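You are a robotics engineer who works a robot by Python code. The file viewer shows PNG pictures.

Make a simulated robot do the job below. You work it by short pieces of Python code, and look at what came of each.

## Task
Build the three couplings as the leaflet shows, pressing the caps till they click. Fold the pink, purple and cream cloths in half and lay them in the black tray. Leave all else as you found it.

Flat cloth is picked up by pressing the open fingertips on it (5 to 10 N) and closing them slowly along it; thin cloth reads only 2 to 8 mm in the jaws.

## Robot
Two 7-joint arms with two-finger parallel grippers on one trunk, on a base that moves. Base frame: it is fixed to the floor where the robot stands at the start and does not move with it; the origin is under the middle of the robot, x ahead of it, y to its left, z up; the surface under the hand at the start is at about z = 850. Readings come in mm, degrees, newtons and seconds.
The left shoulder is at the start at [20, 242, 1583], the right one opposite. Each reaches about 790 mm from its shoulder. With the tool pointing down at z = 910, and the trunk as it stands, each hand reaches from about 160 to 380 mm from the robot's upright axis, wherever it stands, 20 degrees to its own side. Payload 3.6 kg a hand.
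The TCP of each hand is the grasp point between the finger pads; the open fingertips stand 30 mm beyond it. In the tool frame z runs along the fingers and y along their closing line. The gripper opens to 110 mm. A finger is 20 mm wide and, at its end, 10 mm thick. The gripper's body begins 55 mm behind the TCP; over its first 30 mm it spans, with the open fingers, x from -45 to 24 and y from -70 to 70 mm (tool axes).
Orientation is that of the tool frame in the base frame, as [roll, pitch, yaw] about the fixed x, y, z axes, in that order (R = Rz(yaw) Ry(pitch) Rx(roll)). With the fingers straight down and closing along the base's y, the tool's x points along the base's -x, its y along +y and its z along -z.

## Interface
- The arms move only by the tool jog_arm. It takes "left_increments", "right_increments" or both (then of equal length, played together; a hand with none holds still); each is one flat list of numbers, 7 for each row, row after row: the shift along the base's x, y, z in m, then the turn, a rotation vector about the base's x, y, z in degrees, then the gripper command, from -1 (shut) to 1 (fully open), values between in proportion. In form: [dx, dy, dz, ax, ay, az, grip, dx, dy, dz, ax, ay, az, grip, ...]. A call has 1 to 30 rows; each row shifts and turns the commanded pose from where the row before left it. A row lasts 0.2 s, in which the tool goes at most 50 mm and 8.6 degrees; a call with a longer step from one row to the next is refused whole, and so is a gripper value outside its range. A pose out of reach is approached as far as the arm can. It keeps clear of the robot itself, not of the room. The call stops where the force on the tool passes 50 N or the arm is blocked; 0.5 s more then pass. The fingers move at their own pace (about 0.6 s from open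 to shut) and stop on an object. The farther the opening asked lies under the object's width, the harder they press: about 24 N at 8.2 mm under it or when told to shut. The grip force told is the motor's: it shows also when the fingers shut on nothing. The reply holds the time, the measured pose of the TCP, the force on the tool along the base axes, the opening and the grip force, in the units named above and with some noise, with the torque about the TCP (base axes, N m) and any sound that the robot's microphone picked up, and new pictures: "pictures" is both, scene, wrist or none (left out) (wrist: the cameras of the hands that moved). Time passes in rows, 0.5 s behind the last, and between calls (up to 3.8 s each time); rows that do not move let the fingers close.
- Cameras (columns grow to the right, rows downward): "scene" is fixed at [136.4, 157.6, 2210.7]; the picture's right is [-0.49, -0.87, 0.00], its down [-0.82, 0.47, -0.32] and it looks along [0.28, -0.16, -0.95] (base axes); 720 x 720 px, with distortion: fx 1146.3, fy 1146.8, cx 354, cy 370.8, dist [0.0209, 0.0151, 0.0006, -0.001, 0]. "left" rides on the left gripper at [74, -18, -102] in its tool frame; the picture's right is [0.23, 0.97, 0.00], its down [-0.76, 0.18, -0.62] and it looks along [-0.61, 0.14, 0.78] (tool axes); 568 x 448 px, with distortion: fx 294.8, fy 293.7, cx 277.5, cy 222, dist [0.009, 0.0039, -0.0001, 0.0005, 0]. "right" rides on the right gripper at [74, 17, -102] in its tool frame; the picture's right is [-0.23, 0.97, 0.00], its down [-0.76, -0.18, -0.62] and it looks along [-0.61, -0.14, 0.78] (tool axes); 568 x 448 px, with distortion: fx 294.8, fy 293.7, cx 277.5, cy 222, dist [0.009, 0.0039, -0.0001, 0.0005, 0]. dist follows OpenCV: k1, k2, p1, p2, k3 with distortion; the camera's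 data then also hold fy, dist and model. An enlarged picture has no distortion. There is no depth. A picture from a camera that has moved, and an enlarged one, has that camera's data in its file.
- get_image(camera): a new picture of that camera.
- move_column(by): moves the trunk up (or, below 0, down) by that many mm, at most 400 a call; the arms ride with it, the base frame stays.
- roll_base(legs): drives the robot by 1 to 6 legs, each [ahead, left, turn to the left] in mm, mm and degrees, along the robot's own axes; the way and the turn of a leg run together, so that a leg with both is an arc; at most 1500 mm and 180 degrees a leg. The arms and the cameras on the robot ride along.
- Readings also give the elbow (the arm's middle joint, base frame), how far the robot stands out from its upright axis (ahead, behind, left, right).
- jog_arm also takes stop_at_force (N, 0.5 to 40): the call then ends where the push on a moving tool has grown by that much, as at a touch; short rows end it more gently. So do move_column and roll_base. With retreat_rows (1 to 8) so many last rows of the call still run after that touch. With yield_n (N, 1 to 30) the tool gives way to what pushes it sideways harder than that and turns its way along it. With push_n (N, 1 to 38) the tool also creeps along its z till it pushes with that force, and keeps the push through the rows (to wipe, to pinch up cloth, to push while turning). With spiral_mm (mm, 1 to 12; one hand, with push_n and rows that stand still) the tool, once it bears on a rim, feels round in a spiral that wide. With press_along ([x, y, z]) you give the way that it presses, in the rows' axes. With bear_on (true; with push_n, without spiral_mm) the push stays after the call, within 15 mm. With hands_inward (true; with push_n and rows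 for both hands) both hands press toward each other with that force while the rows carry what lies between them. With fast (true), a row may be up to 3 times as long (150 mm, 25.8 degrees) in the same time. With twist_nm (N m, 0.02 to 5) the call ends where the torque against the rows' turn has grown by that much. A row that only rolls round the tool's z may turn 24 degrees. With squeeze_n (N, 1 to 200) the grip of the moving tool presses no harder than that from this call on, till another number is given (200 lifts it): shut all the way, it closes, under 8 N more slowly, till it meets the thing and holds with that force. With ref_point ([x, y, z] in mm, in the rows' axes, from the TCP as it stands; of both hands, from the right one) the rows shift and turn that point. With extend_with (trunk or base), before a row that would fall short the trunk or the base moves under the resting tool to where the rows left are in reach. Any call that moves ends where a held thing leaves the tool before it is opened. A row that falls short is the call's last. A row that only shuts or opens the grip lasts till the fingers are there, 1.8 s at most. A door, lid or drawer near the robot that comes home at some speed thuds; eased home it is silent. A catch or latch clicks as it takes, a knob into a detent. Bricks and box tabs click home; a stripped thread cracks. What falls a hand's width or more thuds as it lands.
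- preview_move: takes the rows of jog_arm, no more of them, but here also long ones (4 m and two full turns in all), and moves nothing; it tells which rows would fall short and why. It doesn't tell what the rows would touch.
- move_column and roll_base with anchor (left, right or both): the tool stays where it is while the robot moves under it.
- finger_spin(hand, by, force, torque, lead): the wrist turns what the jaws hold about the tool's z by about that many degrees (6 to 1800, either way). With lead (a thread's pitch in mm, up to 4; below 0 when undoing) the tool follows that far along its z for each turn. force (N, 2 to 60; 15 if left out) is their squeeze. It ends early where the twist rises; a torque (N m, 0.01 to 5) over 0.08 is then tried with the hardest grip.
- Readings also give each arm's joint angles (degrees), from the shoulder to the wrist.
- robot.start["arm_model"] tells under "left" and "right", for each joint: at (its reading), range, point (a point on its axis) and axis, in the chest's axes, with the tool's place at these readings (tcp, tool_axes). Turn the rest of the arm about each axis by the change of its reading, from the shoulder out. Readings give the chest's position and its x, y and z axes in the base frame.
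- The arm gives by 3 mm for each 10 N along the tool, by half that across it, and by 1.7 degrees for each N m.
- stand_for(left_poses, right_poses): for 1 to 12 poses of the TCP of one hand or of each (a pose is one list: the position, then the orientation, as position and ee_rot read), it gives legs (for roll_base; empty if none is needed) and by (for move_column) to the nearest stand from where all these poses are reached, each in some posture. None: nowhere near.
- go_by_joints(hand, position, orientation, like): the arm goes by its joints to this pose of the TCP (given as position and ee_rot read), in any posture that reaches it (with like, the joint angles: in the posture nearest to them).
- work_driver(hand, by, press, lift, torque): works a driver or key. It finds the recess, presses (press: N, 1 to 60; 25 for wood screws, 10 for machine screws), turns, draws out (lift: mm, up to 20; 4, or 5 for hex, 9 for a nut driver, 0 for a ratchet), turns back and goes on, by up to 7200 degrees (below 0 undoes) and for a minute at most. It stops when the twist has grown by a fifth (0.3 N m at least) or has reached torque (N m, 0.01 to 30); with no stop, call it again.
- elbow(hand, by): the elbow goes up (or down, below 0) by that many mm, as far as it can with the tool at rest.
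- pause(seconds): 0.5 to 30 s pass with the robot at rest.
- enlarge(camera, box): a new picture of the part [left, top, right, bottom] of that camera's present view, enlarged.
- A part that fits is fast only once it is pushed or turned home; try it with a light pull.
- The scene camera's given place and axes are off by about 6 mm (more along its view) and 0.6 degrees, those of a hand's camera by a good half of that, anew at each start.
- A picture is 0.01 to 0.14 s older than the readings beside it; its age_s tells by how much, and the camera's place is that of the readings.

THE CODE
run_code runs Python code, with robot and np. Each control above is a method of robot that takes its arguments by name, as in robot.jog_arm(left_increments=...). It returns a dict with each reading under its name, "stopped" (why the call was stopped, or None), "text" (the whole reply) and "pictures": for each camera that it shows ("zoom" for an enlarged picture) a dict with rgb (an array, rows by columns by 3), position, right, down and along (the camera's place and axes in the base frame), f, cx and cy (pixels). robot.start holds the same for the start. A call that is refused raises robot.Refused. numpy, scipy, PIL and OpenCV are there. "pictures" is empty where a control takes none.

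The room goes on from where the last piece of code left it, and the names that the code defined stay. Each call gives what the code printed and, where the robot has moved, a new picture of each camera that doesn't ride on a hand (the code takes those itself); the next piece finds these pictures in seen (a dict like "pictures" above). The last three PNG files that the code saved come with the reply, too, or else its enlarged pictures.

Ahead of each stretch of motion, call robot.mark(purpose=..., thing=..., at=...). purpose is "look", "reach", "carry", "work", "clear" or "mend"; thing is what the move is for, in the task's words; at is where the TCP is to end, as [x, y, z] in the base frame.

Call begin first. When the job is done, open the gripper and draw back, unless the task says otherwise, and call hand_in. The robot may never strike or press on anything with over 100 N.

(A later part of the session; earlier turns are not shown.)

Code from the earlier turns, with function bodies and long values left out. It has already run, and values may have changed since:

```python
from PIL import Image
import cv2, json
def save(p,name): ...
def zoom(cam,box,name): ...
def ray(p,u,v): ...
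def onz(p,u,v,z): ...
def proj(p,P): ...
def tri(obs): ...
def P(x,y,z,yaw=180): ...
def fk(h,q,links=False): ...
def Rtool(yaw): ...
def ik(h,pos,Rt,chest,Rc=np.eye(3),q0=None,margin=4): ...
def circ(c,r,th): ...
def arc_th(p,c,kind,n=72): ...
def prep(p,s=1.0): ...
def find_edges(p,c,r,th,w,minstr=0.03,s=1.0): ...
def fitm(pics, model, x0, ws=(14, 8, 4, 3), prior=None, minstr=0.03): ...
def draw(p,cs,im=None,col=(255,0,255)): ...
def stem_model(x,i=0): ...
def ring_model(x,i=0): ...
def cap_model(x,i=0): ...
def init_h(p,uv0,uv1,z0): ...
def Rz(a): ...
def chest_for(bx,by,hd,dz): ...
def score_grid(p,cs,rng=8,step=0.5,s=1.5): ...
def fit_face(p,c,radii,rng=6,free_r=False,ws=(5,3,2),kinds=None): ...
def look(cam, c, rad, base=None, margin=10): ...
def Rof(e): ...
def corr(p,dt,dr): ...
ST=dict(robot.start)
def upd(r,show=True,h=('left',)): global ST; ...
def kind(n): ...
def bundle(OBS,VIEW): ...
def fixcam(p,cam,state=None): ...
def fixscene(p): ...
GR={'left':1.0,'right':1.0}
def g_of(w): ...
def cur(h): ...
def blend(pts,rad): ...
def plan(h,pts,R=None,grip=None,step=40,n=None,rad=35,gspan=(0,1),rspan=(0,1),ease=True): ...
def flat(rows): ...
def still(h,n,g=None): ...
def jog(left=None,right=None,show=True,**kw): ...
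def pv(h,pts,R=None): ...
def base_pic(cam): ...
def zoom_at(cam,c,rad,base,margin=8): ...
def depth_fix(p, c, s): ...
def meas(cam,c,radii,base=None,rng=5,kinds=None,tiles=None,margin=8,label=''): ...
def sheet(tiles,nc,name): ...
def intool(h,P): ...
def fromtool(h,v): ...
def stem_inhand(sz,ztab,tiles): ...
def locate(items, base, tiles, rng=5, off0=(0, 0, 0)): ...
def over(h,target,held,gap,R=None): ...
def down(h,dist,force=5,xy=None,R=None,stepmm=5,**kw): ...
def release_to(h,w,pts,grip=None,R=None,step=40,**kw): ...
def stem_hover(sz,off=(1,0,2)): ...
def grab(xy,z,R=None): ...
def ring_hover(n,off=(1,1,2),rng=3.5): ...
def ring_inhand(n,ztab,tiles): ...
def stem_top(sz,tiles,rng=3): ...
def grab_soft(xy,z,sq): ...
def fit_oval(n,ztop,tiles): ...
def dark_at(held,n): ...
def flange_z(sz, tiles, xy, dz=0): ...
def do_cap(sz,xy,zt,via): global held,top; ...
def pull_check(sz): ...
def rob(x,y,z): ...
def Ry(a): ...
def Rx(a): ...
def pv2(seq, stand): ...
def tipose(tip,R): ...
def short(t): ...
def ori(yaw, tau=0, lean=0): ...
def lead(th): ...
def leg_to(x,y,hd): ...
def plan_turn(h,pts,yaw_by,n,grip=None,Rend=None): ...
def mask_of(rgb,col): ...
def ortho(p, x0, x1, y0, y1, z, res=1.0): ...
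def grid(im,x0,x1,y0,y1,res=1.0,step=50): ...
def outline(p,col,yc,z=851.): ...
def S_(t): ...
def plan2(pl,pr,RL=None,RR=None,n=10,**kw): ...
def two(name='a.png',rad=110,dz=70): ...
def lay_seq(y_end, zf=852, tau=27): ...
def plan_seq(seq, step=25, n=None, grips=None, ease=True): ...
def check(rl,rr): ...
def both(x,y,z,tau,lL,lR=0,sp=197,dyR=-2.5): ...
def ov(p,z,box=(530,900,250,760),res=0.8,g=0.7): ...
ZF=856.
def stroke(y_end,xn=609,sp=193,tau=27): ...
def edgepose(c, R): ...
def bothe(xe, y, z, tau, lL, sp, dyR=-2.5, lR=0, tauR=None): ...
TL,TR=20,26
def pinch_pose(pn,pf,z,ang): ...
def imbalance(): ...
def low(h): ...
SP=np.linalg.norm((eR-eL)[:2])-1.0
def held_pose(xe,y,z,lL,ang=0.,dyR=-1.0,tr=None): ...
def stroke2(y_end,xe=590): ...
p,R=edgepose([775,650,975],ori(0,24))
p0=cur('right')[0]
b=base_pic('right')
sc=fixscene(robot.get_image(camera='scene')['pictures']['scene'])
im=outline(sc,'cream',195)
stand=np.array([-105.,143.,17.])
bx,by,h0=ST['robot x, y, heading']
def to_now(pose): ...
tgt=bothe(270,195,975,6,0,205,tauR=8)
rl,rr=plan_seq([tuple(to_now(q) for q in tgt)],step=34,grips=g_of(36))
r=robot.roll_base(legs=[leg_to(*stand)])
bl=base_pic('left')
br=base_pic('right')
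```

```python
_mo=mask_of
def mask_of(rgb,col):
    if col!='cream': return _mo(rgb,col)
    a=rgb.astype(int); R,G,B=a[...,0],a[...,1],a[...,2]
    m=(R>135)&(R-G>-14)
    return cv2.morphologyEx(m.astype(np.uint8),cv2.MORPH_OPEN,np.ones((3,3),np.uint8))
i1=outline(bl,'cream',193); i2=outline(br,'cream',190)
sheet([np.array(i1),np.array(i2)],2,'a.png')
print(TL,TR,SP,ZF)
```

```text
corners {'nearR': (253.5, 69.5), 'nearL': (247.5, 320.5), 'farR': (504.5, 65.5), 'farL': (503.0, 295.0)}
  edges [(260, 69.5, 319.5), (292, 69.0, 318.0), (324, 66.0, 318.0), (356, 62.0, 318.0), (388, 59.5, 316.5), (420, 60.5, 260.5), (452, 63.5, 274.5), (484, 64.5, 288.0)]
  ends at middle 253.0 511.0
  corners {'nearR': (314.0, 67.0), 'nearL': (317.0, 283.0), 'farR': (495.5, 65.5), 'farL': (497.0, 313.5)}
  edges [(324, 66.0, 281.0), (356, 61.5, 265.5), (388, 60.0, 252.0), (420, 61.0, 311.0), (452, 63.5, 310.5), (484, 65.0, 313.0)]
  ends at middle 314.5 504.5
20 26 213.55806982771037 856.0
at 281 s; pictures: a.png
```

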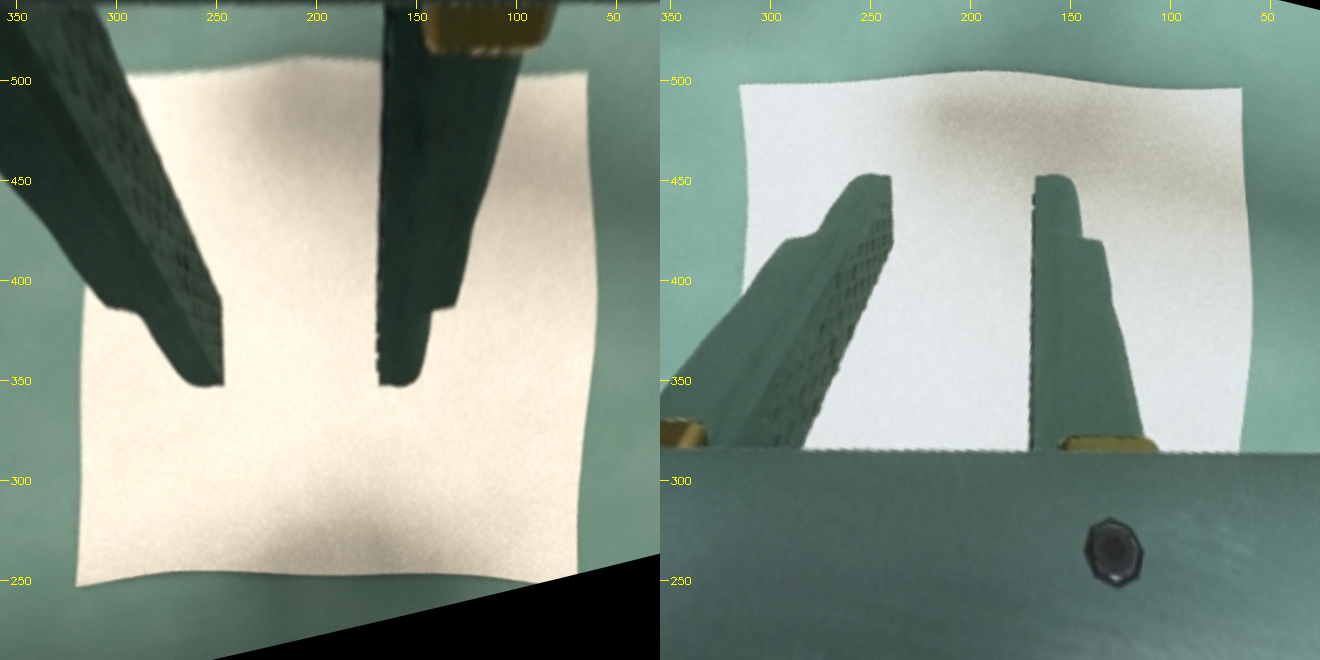

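```python
pn=(263.,194.3); pf=(478.5,188.8); ang=-1.0
seq=[pinch_pose(pn,pf,885,ang),pinch_pose(pn,pf,857,ang)]
robot.mark(purpose='reach',thing='cream cloth',at=[float(v) for v in seq[-1][0][0]])
rl,rr=plan_seq(seq,step=26)
assert check(rl,rr)
jog(left=rl,right=rr)
print(low('left'),low('right'))
jog(left=still('left',6),right=still('right',6),push_n=7,press_along=[0,0,-1])
print(low('left'),low('right')); imbalance()
bl=base_pic('left'); br=base_pic('right')
sheet([bl['rgb'],br['rgb']],2,'a.png')
```

```text
6 rows: every row is in reach
t=283.6 stopped=None
  left: pos=[260.8, 194.1, 888.4] rot=[-180.0, 19.7, 179.0] F=[-0.2, 0.3, -0.1] T=[-0.03, -0.04, -0.03] open=36.4 gf=0.1 q=[118.8, -1.6, -115.0, 119.5, 92.8, -75.4, 130.1] el=[210.9, 457.0, 1206.8]
  right: pos=[475.3, 190.3, 888.0] rot=[179.9, -26.0, -0.7] F=[0.3, 0.2, 0.6] T=[-0.02, 0.05, 0.0] open=35.7 gf=0.0 q=[101.5, 25.5, -102.9, 98.6, -147.3, 95.2, 67.5] el=[365.7, -77.9, 1119.0]
  extra: {"left joints allow a turn about the tool's z of": [300.0, -40.0], "right joints allow a turn about the tool's z of": [110.0, -270.0]}
[261.97 194.08 856.95] [479.91 190.19 856.87]
t=285.0 stopped=None
  left: pos=[260.8, 194.0, 884.1] rot=[-180.0, 20.1, 178.9] F=[-0.8, 1.1, 7.6] T=[-0.01, -0.11, 0.01] open=36.4 gf=0.1 q=[118.3, -1.8, -115.6, 119.4, 91.7, -75.3, 130.5] el=[212.0, 456.1, 1204.1]
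  right: pos=[474.8, 190.5, 883.5] rot=[179.9, -26.3, -0.7] F=[1.3, -1.5, 6.0] T=[0.0, 0.04, 0.0] open=35.7 gf=0.0 q=[100.9, 25.4, -103.1, 98.4, -147.9, 94.9, 67.9] el=[365.9, -78.1, 1115.9]
  extra: {'left_mean force': [0.0, 1.28, 4.44], 'right_mean force': [0.66, -1.31, 4.86], "left joints allow a turn about the tool's z of": [300.0, -40.0], "right joints allow a turn about the tool's z of": [110.0, -270.0]}
[262.19 193.97 852.66] [479.57 190.39 852.4 ]
{'left': (-1.3, [-0.8, 1.1, 7.6], [-0.01, -0.11, 0.01]), 'right': (0.0, [1.3, -1.5, 6.0], [0.0, 0.04, 0.0])}
at 285 s; pictures: scene, a.png
```

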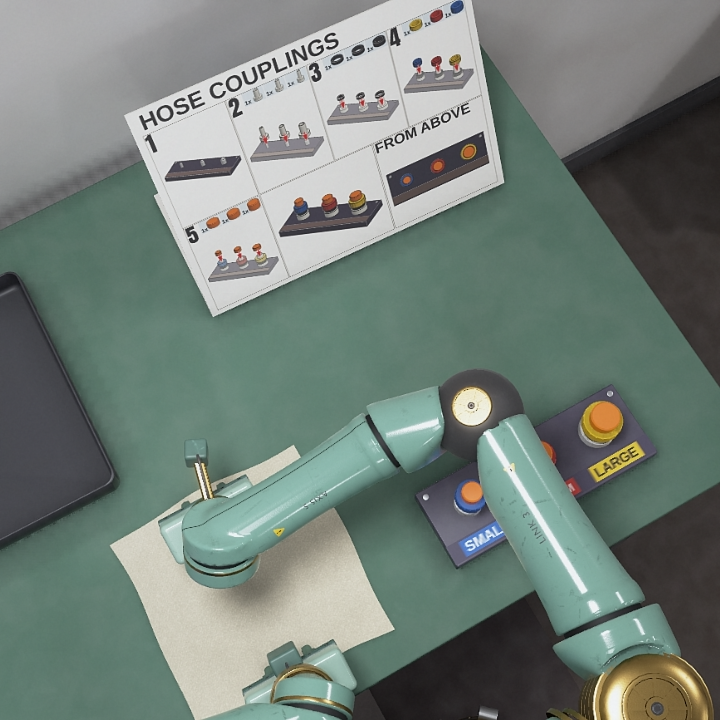

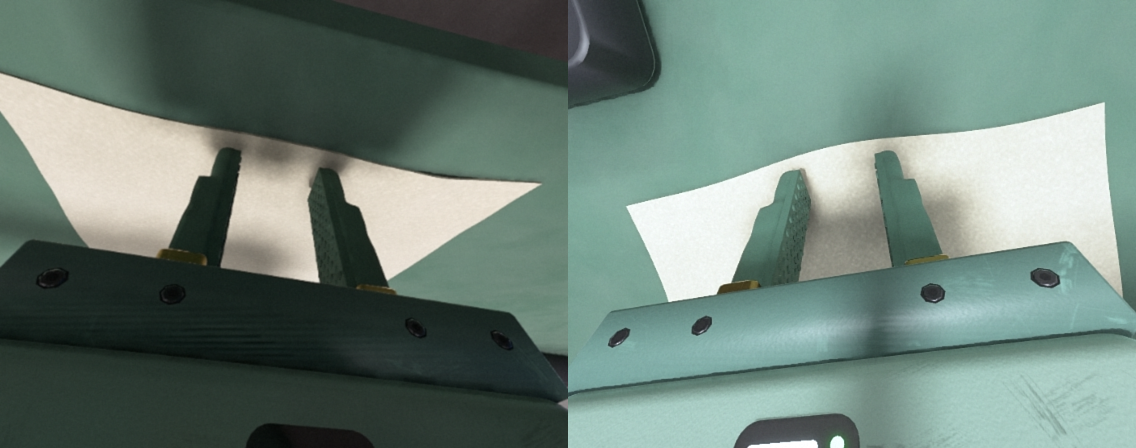

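```python
i1=outline(bl,'cream',193); i2=outline(br,'cream',190)
sheet([np.array(i1),np.array(i2)],2,'a.png')
print({k:ST[k] for k in ST if 'torque' in k or 'force' in k})
```

```text
corners {'nearR': (249.0, 79.0), 'nearL': (255.0, 160.5), 'farR': (414.5, 58.0), 'farL': (414.0, 112.0)}
  edges [(260, 72.5, 161.0), (292, 67.0, 153.5), (324, 63.5, 145.0), (356, 59.5, 135.5), (388, 57.5, 126.0)]
Traceback (most recent call last):
  File "code109", line 1, in <module>
    i1=outline(bl,'cream',193); i2=outline(br,'cream',190)
  File "code72", line 31, in outline
    print('  ends at middle',float(X[abs(Y-yc)<1].min()),float(X[abs(Y-yc)<1].max()))
                                   ~~~~~~~~~~~~~~~~~~^^
ValueError: zero-size array to reduction operation minimum which has no identity
at 285 s; pictures: none, as the robot has not moved
```

```python
Image.fromarray(np.vstack([np.array(ov(br,851,(430,520,50,340),0.25,1)),np.array(ov(bl,851,(230,320,50,340),0.25,1))])).save('a.png')
for p_,nm in ((bl,'L'),(br,'R')):
    h='left' if nm=='L' else 'right'
    p,R=cur(h); print(nm,[np.round(p+R@[x,y,30],1) for x in (-9.5,9.5) for y in (-18,18)])
```

```text
L [array([279.7, 175.6, 859.2]), array([280.4, 211.6, 859.2]), array([261.8, 176. , 852.7]), array([262.5, 212. , 852.7])]
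R [array([479.8, 208.4, 852.4]), array([479.3, 172.4, 852.4]), array([496.8, 208.2, 860.8]), array([496.4, 172.2, 860.8])]
at 285 s; pictures: a.png
```

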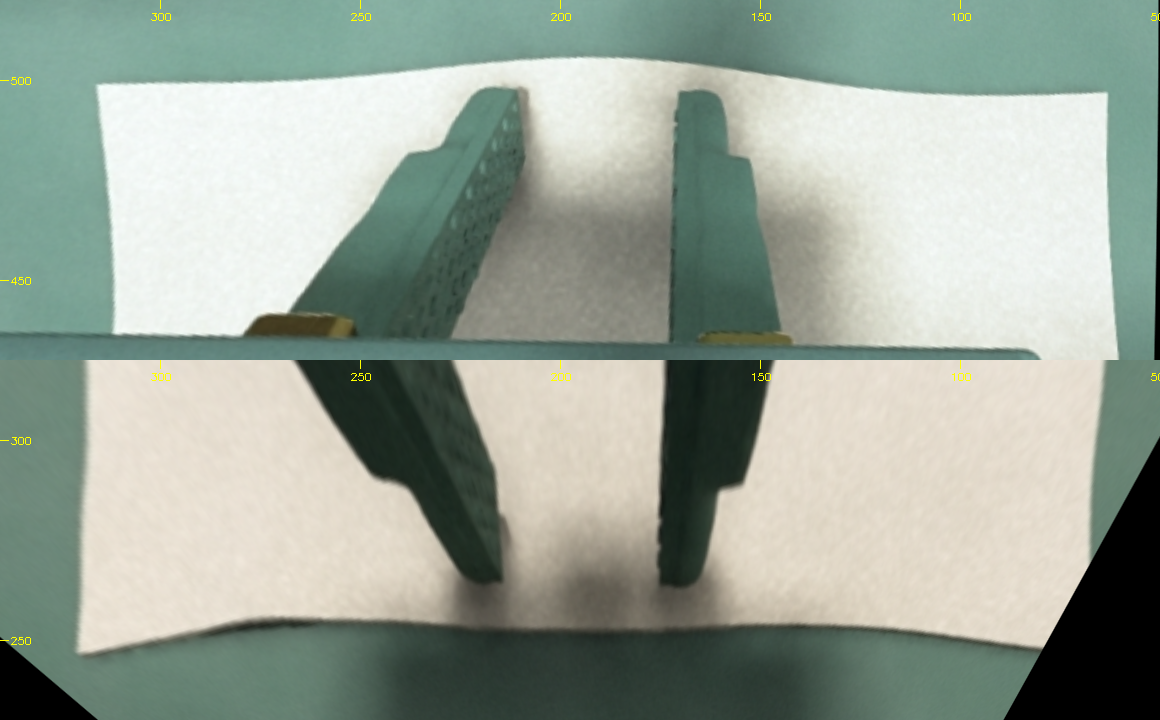

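```python
robot.mark(purpose='work',thing='cream cloth',at=[float(v) for v in cur('left')[0]])
L=[[0,0,0,-0.05,0,0,GR['left']]]+[[0]*6+[g_of(w)] for w in (30,24)]
Rr=[[0,0,0,0.15,0,0,GR['right']]]+[[0]*6+[g_of(w)] for w in (30,24)]
jog(left=L,right=Rr,push_n=7,press_along=[0,0,-1])
print(low('left'),low('right')); imbalance()
bl=base_pic('left'); br=base_pic('right')
Image.fromarray(np.vstack([np.array(ov(br,851,(430,520,50,340),0.25,1)),np.array(ov(bl,851,(230,320,50,340),0.25,1))])).save('a.png')
```

```text
t=286.2 stopped=None
  left: pos=[260.4, 193.8, 884.1] rot=[-179.9, 20.2, 178.8] F=[0.2, -0.8, 6.1] T=[0.1, -0.09, 0.01] open=23.8 gf=1.6 q=[118.3, -1.8, -115.6, 119.6, 91.4, -75.3, 130.8] el=[212.0, 456.1, 1204.1]
  right: pos=[474.6, 190.5, 883.5] rot=[-179.7, -26.3, -1.0] F=[0.5, -1.8, 6.4] T=[-0.09, 0.02, 0.01] open=23.5 gf=2.0 q=[100.8, 25.6, -103.0, 98.6, -148.1, 94.7, 68.3] el=[366.1, -79.1, 1116.1]
  extra: {'left_mean force': [0.91, -0.83, 6.67], 'right_mean force': [0.54, -1.65, 6.93], "left joints allow a turn about the tool's z of": [300.0, -40.0], "right joints allow a turn about the tool's z of": [110.0, -270.0]}
[261.84 193.72 852.66] [479.38 190.57 852.4 ]
{'left': (16.4, [0.2, -0.8, 6.1], [0.1, -0.09, 0.01]), 'right': (-14.1, [0.5, -1.8, 6.4], [-0.09, 0.02, 0.01])}
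at 286 s; pictures: scene, a.png
```

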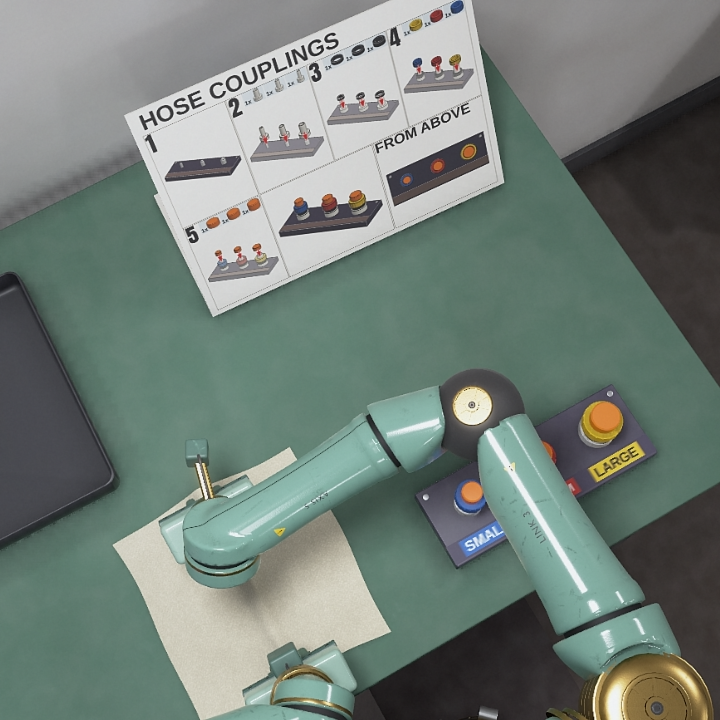

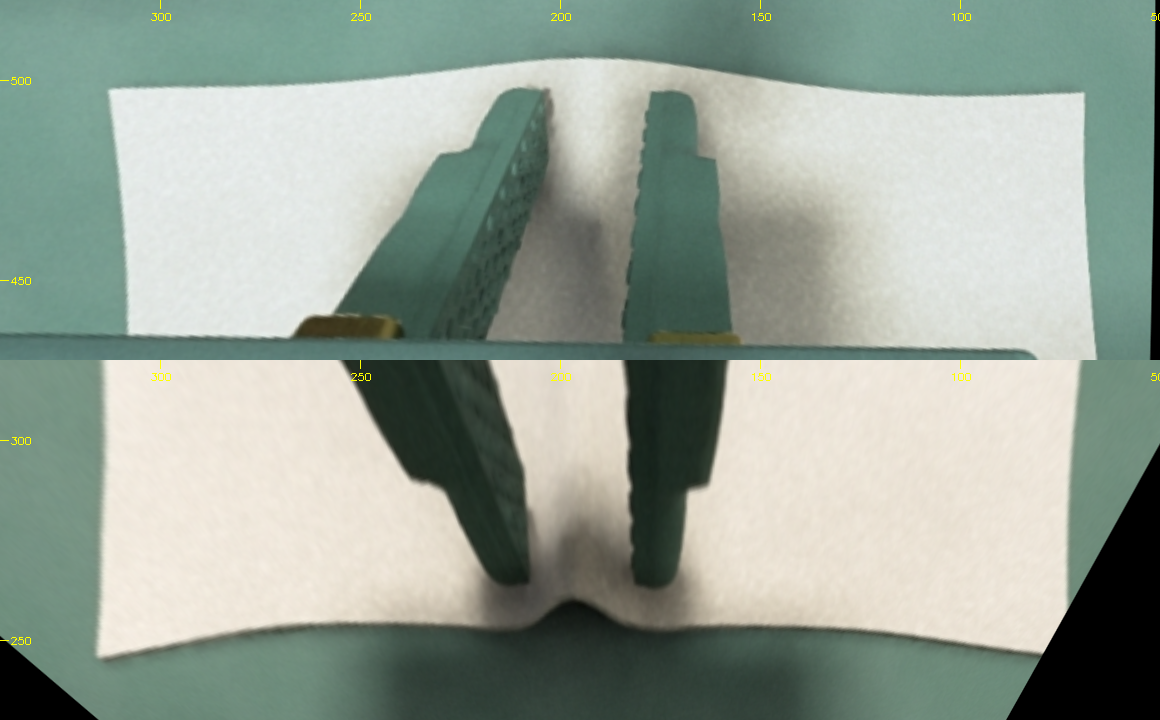

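```python
L=[[0,0,0,0.1,0,0,GR['left']]]+[[0]*6+[g] for g in (g_of(18),g_of(12.5),-1,-1)]
Rr=[[0,0,0,-0.1,0,0,GR['right']]]+[[0]*6+[g] for g in (g_of(18),g_of(12.5),-1,-1)]
r=jog(left=L,right=Rr,push_n=6,press_along=[0,0,-1])
print(low('left'),low('right')); imbalance()
bl=base_pic('left'); br=base_pic('right')
Image.fromarray(np.vstack([np.array(ov(br,851,(430,520,50,340),0.25,1)),np.array(ov(bl,851,(230,320,50,340),0.25,1))])).save('a.png')
```

```text
t=288.6 stopped=None
  left: pos=[260.7, 193.3, 884.1] rot=[179.7, 20.5, 178.8] F=[0.2, 0.0, 5.9] T=[0.04, -0.09, 0.02] open=2.4 gf=24.4 q=[118.4, -2.2, -115.7, 119.5, 91.4, -75.5, 131.2] el=[212.0, 454.1, 1204.1]
  right: pos=[474.7, 190.8, 883.4] rot=[-179.7, -26.2, -1.0] F=[-0.6, -0.5, 5.6] T=[0.02, 0.07, 0.02] open=2.4 gf=23.4 q=[100.7, 25.6, -102.9, 98.6, -148.0, 94.7, 68.2] el=[366.1, -79.1, 1116.1]
  extra: {'left_mean force': [0.1, -0.14, 6.15], 'right_mean force': [-0.32, -0.18, 5.72], "left joints allow a turn about the tool's z of": [300.0, -40.0], "right joints allow a turn about the tool's z of": [110.0, -270.0]}
[262.31 193.42 852.67] [479.42 190.87 852.29]
{'left': (6.8, [0.2, 0.0, 5.9], [0.04, -0.09, 0.02]), 'right': (3.6, [-0.6, -0.5, 5.6], [0.02, 0.07, 0.02])}
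at 289 s; pictures: scene, a.png
```

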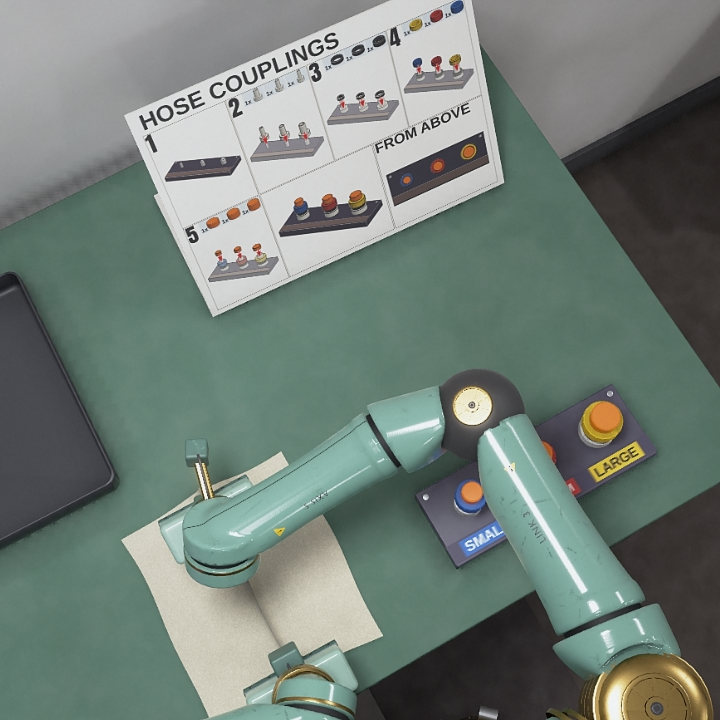

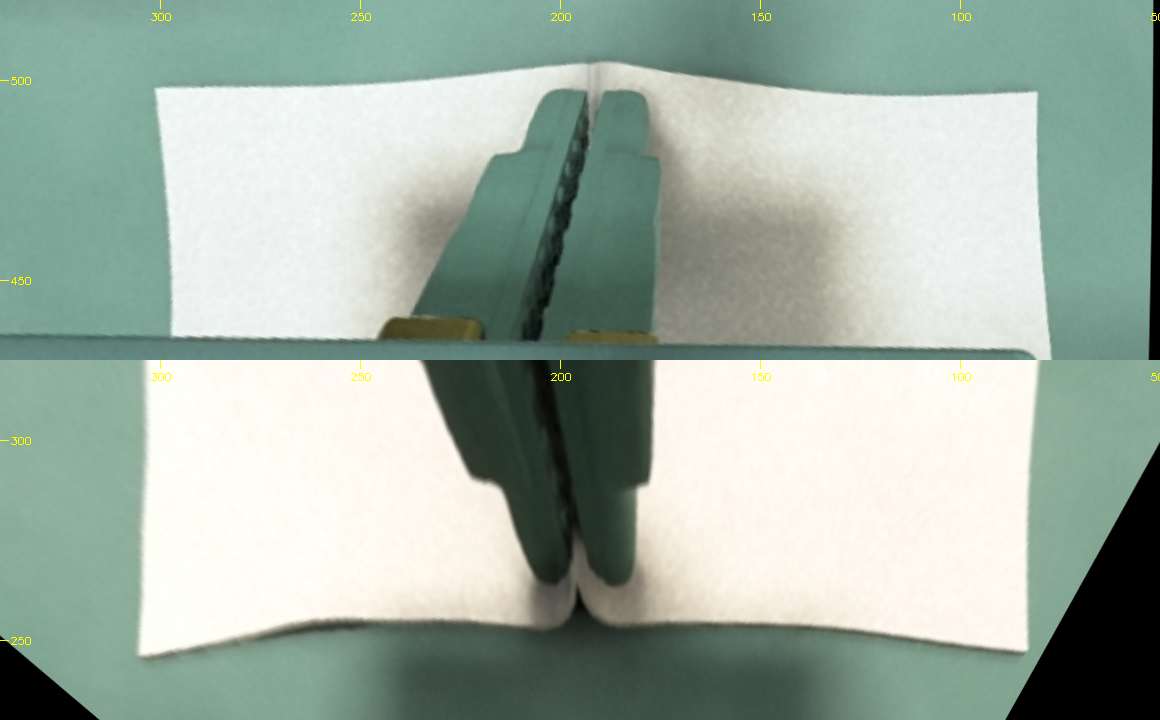

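```python
eL,eR=low('left'),low('right'); SP=float(np.linalg.norm(eR[:2]-eL[:2]))-1; a0=float(np.degrees(np.arctan2(eR[1]-eL[1],eR[0]-eL[0])))
YE=411; stand=np.array([18.,YE-51.,17.]); bx,by,h0=ST['robot x, y, heading']; dxy=stand[:2]-[bx,by]
print(SP,a0,dxy)
seq=[held_pose(eL[0]+4,eL[1],930,0,a0),held_pose(eL[0]+25,eL[1]-20,1000,4,a0*0.8),held_pose(345,YE-158-dxy[1],1012,26)]
rl,rr=plan_seq(seq,step=22)
ok=check(rl,rr)
print([np.round(q[0]) for q in seq[-1]])
```

```text
216.12739258017442 -0.6725724867254146 [119.7 215.4]
18 rows: every row is in reach
[array([ 344.,   51., 1040.]), array([ 557.,   37., 1043.])]
at 289 s; pictures: scene
```

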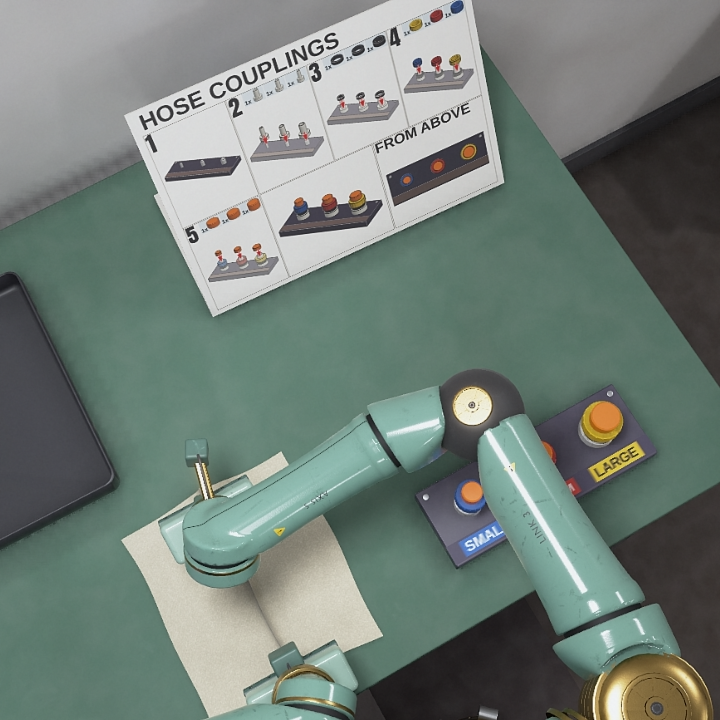

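```python
robot.mark(purpose='carry',thing='cream cloth',at=[float(v) for v in held_pose(590,YE,ZF+8,15,tr=30)[0][0]])
jog(left=rl,right=rr)
print(low('left'),low('right'))
bl=base_pic('left'); br=base_pic('right')
sheet([bl['rgb'],br['rgb']],2,'a.png')
print(pv2([held_pose(590,YE-158,1000,26)]+stroke2(YE),stand)[:300])
```

```text
t=292.7 stopped=None
  left: pos=[343.3, 51.1, 1038.4] rot=[-152.7, 17.7, -171.3] F=[0.1, 0.3, -0.6] T=[-0.03, -0.15, 0.04] open=2.4 gf=24.2 q=[119.0, -7.3, -93.3, 92.5, 106.3, -66.2, 110.8] el=[212.0, 422.0, 1218.1]
  right: pos=[556.4, 35.9, 1040.0] rot=[179.8, -25.9, -0.2] F=[-0.5, 0.1, 0.3] T=[-0.01, 0.1, -0.01] open=2.4 gf=24.3 q=[118.3, 47.9, -98.8, 96.3, -132.6, 98.9, 35.6] el=[326.7, -198.0, 1190.1]
  extra: {"left joints allow a turn about the tool's z of": [290.0, -100.0], "right joints allow a turn about the tool's z of": [160.0, -220.0]}
[ 344.45   37.36 1010.12] [ 560.96   35.78 1008.86]
every row is in reach
at 294 s; pictures: scene, a.png
```

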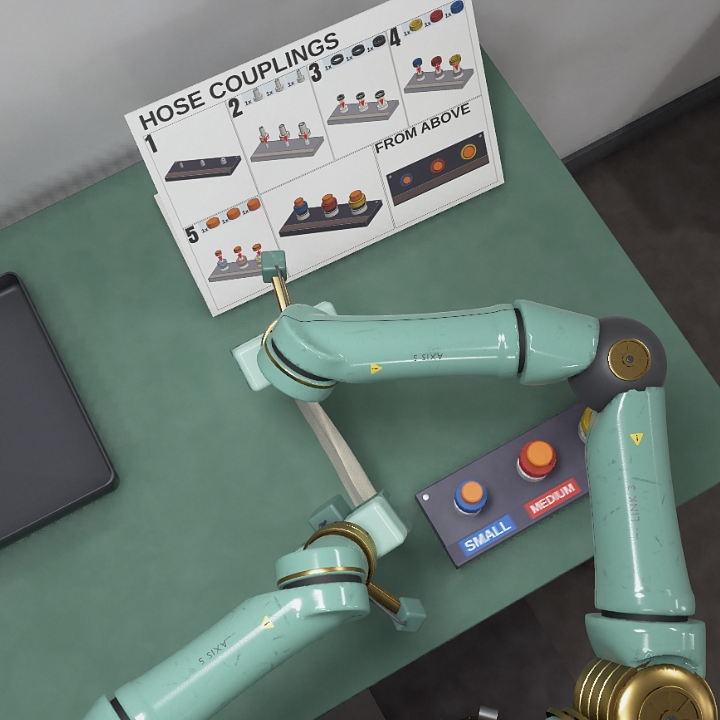

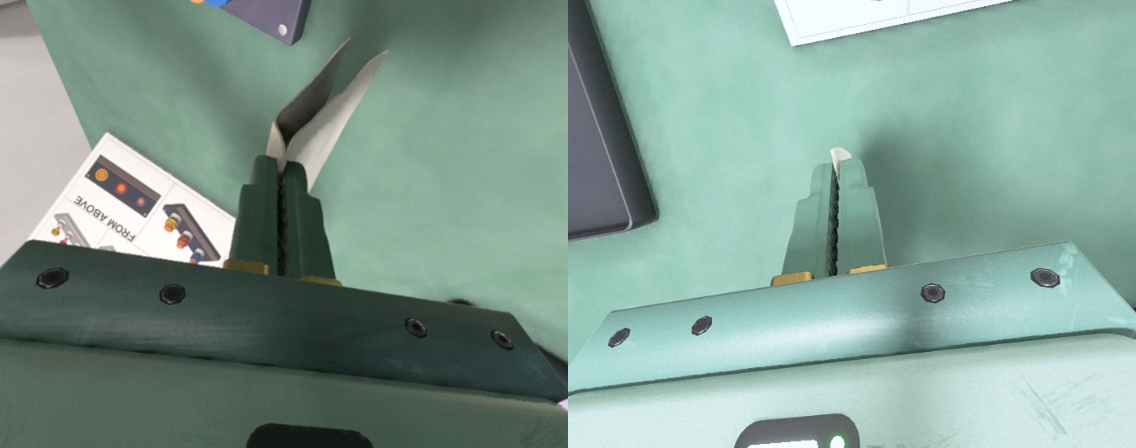

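```python
r=robot.roll_base(legs=[leg_to(*stand)]); upd(r,True,['left','right'])
print(ST['robot x, y, heading'],low('left'),low('right'))
bl=base_pic('left'); br=base_pic('right')
sheet([bl['rgb'],br['rgb']],2,'a.png')
Image.fromarray(np.array(ov(br,859,(540,890,220,600),0.5,1))).save('b.png')
```

```text
t=297.0 stopped=None
  left: pos=[465.4, 269.5, 1037.6] rot=[-152.4, 17.3, -171.1] F=[0.2, -0.1, -0.4] T=[0.02, -0.13, 0.06] open=2.4 gf=24.0 q=[119.0, -9.0, -93.4, 91.2, 106.4, -66.4, 111.1] el=[333.0, 629.1, 1217.1]
  right: pos=[678.3, 253.6, 1039.2] rot=[179.7, -25.8, -0.1] F=[-0.5, 0.0, 0.5] T=[0.0, 0.09, -0.01] open=2.4 gf=24.0 q=[118.1, 49.7, -98.6, 97.4, -132.5, 98.2, 35.4] el=[442.9, 9.0, 1186.9]
[15.2, 362.9, 17.0] [ 466.4   255.59 1009.39] [ 682.8   253.44 1008.06]
at 298 s; pictures: scene, a.png, b.png
```

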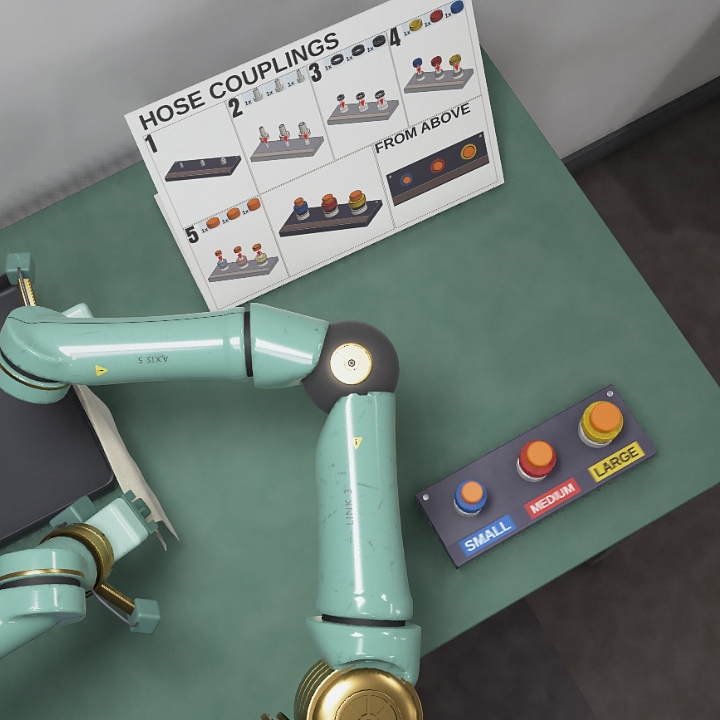

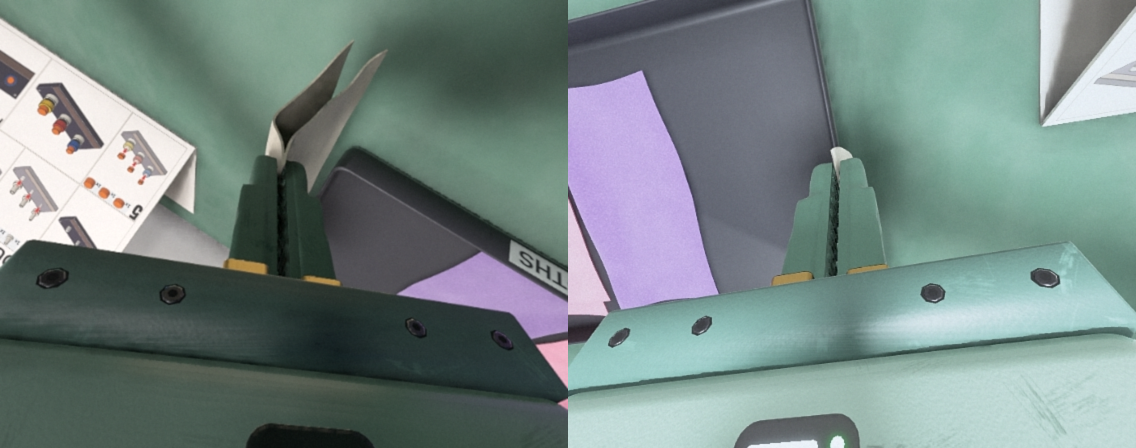

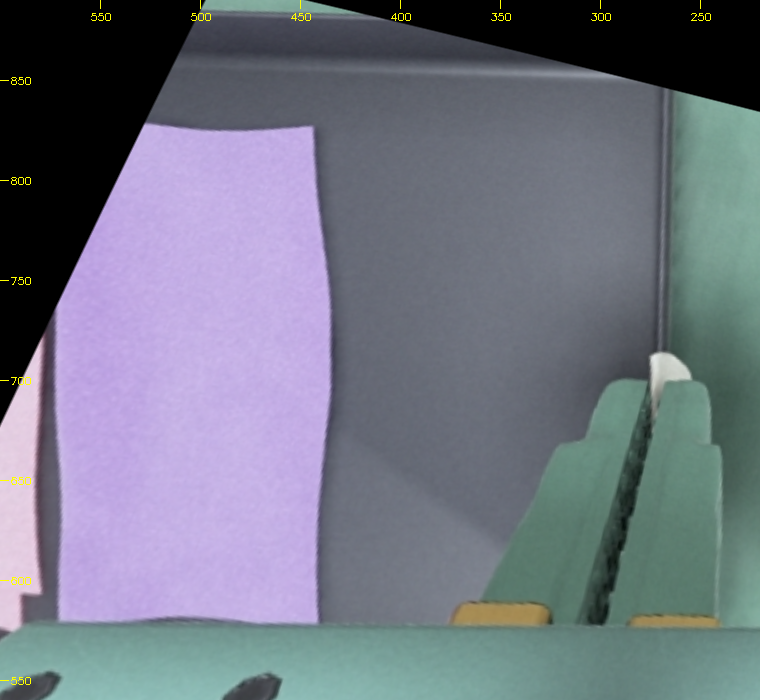

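```python
sc=fixscene(robot.get_image(camera='scene')['pictures']['scene'])
sheet([np.array(ov(sc,882,(530,890,230,400),0.5,1)),np.array(ov(sc,857,(530,890,230,400),0.5,1)),np.array(ov(bl,857,(530,890,230,400),0.5,1))],3,'a.png')
z=robot.enlarge(camera='scene',box=[90,450,210,570])['pictures']['zoom']; Image.fromarray(z['rgb']).save('b.png')
```

```text
at 299 s; pictures: a.png, b.png
```

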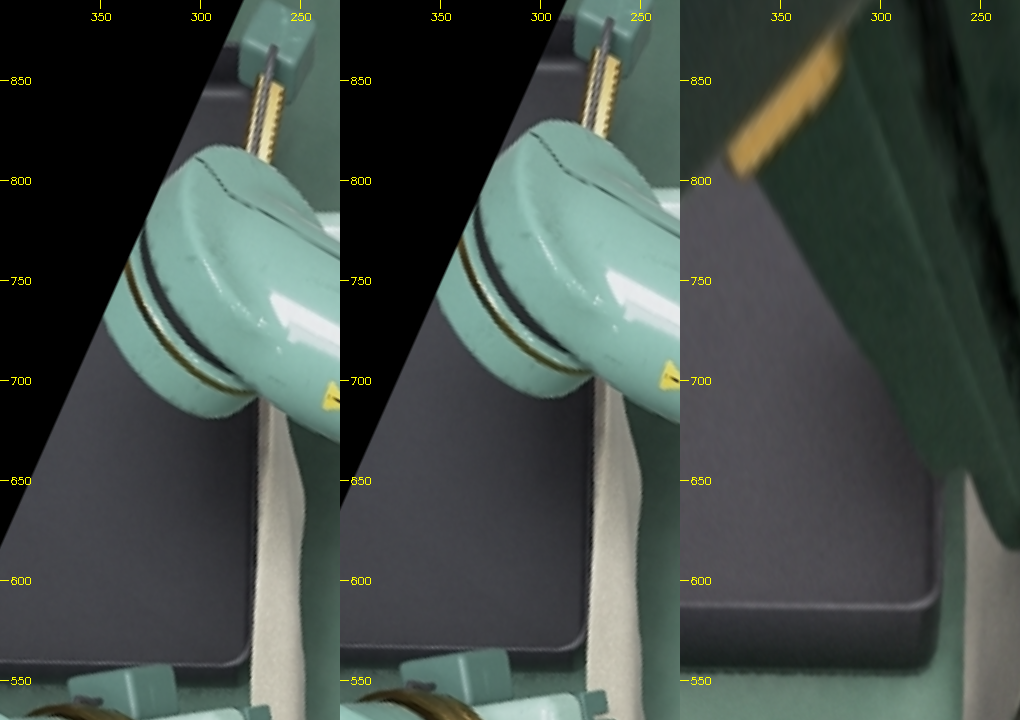

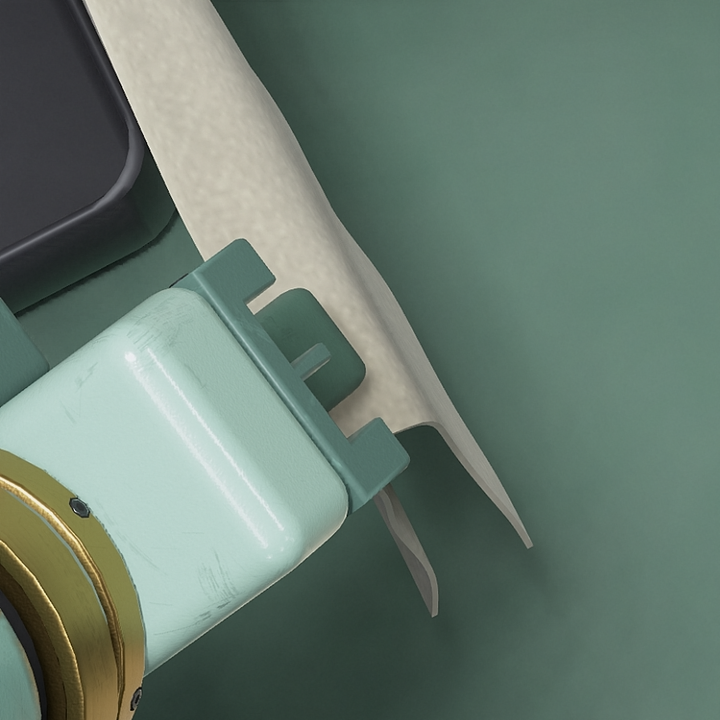

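```python
print(tri([(bl,352,41),(sc,178.7,541.2)]),tri([(bl,387.5,49.5),(sc,162.7,552.7)]))
YE=413; XE=592
def stroke3(y_end,xe):
    return [held_pose(xe,y_end+dy,ZF+dz,lL,tr=tr) for dy,dz,lL,tr in ((-150,138,26,26),(-122,103,24,27),(-86,63,21,28),(-45,29,18,29),(0,8,15,30))]
seq=[held_pose(XE,YE-158,1008,26)]
rl,rr=plan_seq(seq,step=22); print(check(rl,rr))
rl2,rr2=plan_seq(seq+stroke3(YE,XE),step=19); print(check(rl2,rr2))
```

```text
(array([449.54, 243.03, 906.38]), [1.3, 1.3]) (array([447.49, 265.03, 900.9 ]), [0.6, 0.6])
8 rows: every row is in reach
True
24 rows: every row is in reach
True
at 299 s; pictures: scene
```

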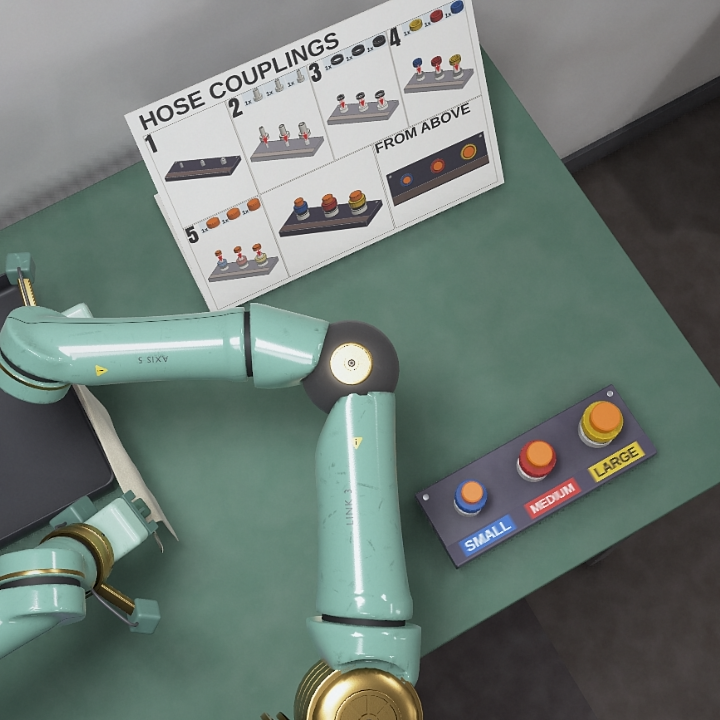

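```python
seq=[held_pose(XE-12,253,1002,26)]+[held_pose(XE,y,z,lL,tr=tr) for y,z,lL,tr in ((256,982,26,26),(286,962,24,27),(327,934,21,28),(368,897,18,29),(YE,ZF+8,15,30))]
rl,rr=plan_seq(seq,step=17)
assert check(rl,rr)
robot.mark(purpose='carry',thing='cream cloth',at=[float(v) for v in seq[-1][0][0]])
jog(left=rl,right=rr)
print(low('left'),low('right'))
bl=base_pic('left'); br=base_pic('right'); sc=fixscene(robot.get_image(camera='scene')['pictures']['scene'])
sheet([bl['rgb'],br['rgb']],2,'a.png')
sheet([np.array(ov(bl,859,(540,890,250,480),0.5,1)),np.array(ov(br,859,(540,890,250,480),0.5,1))],2,'b.png')
```

```text
26 rows: every row is in reach
t=304.6 stopped=None
  left: pos=[590.1, 421.2, 893.9] rot=[-164.0, 19.4, -174.6] F=[-0.5, -0.4, -0.9] T=[0.0, -0.14, 0.03] open=2.4 gf=24.0 q=[99.9, 0.4, -100.5, 72.5, 99.5, -65.9, 79.7] el=[338.0, 682.9, 1114.0]
  right: pos=[800.9, 410.8, 895.0] rot=[179.8, -29.9, -0.1] F=[0.5, -0.2, 1.1] T=[0.01, 0.13, 0.01] open=2.4 gf=23.9 q=[95.6, 5.1, -94.5, 28.9, -130.5, 71.7, 28.3] el=[469.9, 247.0, 1093.0]
  extra: {"left joints allow a turn about the tool's z of": [250.0, -130.0], "right joints allow a turn about the tool's z of": [150.0, -200.0]}
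[591.49 413.03 863.54] [807.62 410.68 864.26]
at 305 s; pictures: scene, a.png, b.png
```

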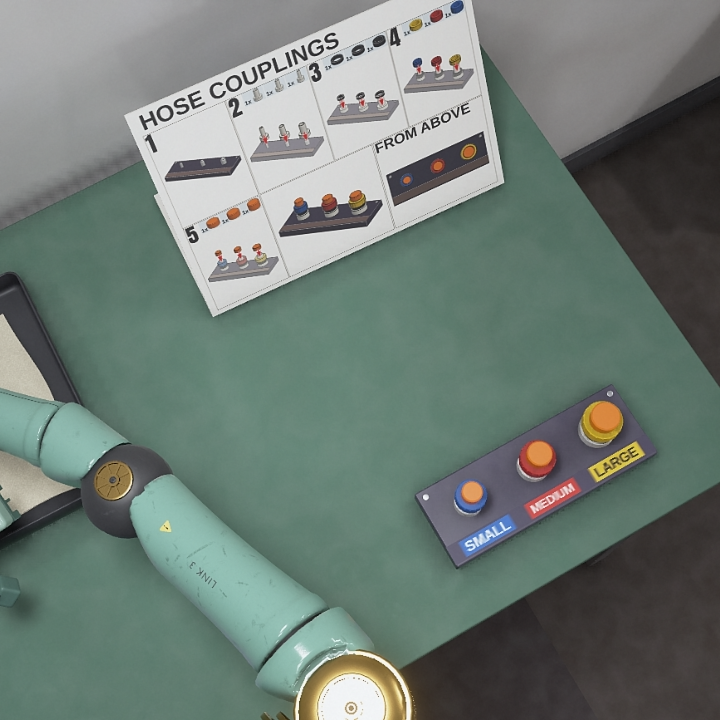

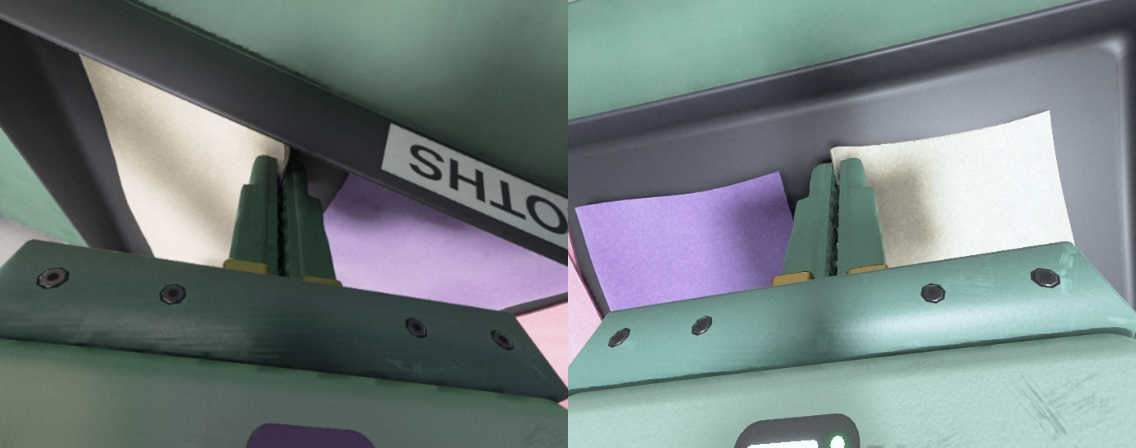

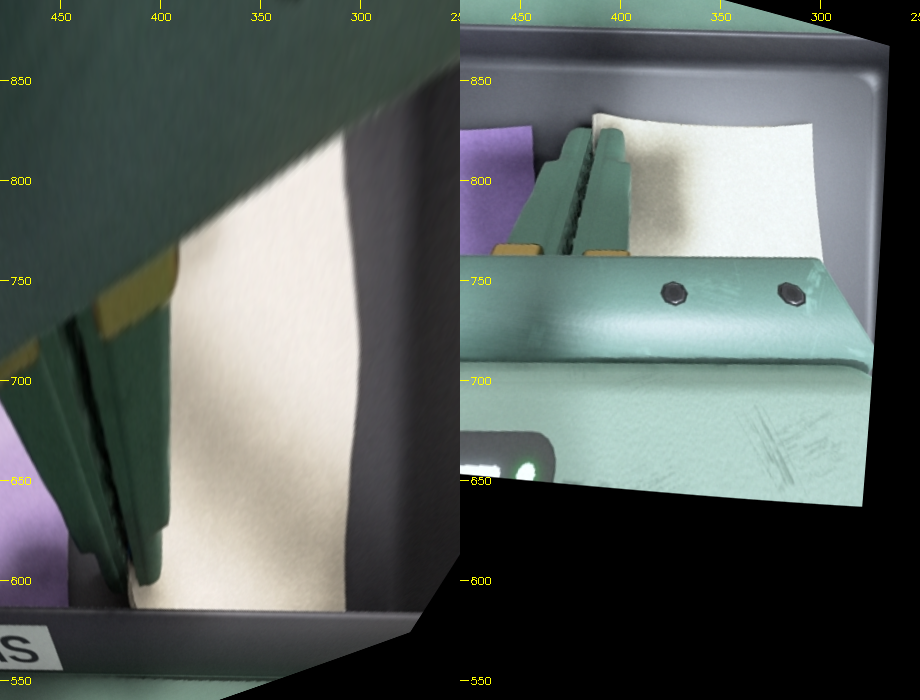

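```python
endp=(edgepose([565,YE,985],ori(180,7,8)),edgepose([760,YE-5,985],ori(0,24)))
robot.mark(purpose='clear',thing='cream cloth',at=[float(v) for v in endp[0][0]])
jog(left=still('left',2,g_of(20)),right=still('right',2,g_of(20)))
rl,rr=plan_seq([held_pose(XE-1,YE+7,ZF+16,15,tr=30),held_pose(XE-5,YE+17,ZF+32,15,tr=30),endp],step=22)
assert check(rl,rr)
jog(left=rl,right=rr)
bl=base_pic('left'); br=base_pic('right')
sheet([bl['rgb'],br['rgb']],2,'a.png')
sheet([np.array(ov(bl,859,(540,890,250,600),0.6,1)),np.array(ov(br,859,(540,890,250,600),0.6,1))],2,'b.png')
```

```text
t=306.2 stopped=None
  left: pos=[590.3, 420.5, 894.5] rot=[-164.0, 19.4, -174.6] F=[-0.6, -0.1, -0.3] T=[0.02, -0.11, 0.03] open=20.4 gf=0.1 q=[100.0, 0.2, -100.5, 72.4, 99.7, -66.0, 79.7] el=[338.0, 682.9, 1114.0]
  right: pos=[800.1, 410.8, 895.9] rot=[-179.8, -30.1, -0.3] F=[0.1, 0.1, 0.7] T=[-0.01, 0.03, 0.0] open=20.4 gf=0.0 q=[95.8, 6.3, -94.6, 31.3, -130.9, 71.6, 29.7] el=[471.8, 241.0, 1093.8]
  extra: {'left_mean force': [-0.55, -0.15, -0.49], 'right_mean force': [0.46, -0.07, 0.9], "left joints allow a turn about the tool's z of": [250.0, -130.0], "right joints allow a turn about the tool's z of": [150.0, -200.0]}
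9 rows: every row is in reach
t=308.5 stopped=None
  left: pos=[570.3, 417.5, 1015.7] rot=[-171.8, 6.8, -178.9] F=[-0.5, 0.4, -0.2] T=[-0.05, -0.08, -0.01] open=20.4 gf=0.1 q=[113.9, -6.4, -95.7, 60.6, 132.7, -94.9, 78.7] el=[338.0, 644.0, 1191.0]
  right: pos=[756.3, 407.2, 1016.5] rot=[179.8, -24.1, 0.3] F=[0.1, -0.1, 0.4] T=[0.01, 0.03, 0.0] open=20.4 gf=0.1 q=[110.3, 14.7, -96.8, 50.7, -127.6, 92.4, 26.7] el=[480.0, 196.0, 1172.1]
  extra: {"left joints allow a turn about the tool's z of": [190.0, -110.0], "right joints allow a turn about the tool's z of": [160.0, -200.0]}
at 308 s; pictures: scene, a.png, b.png
```

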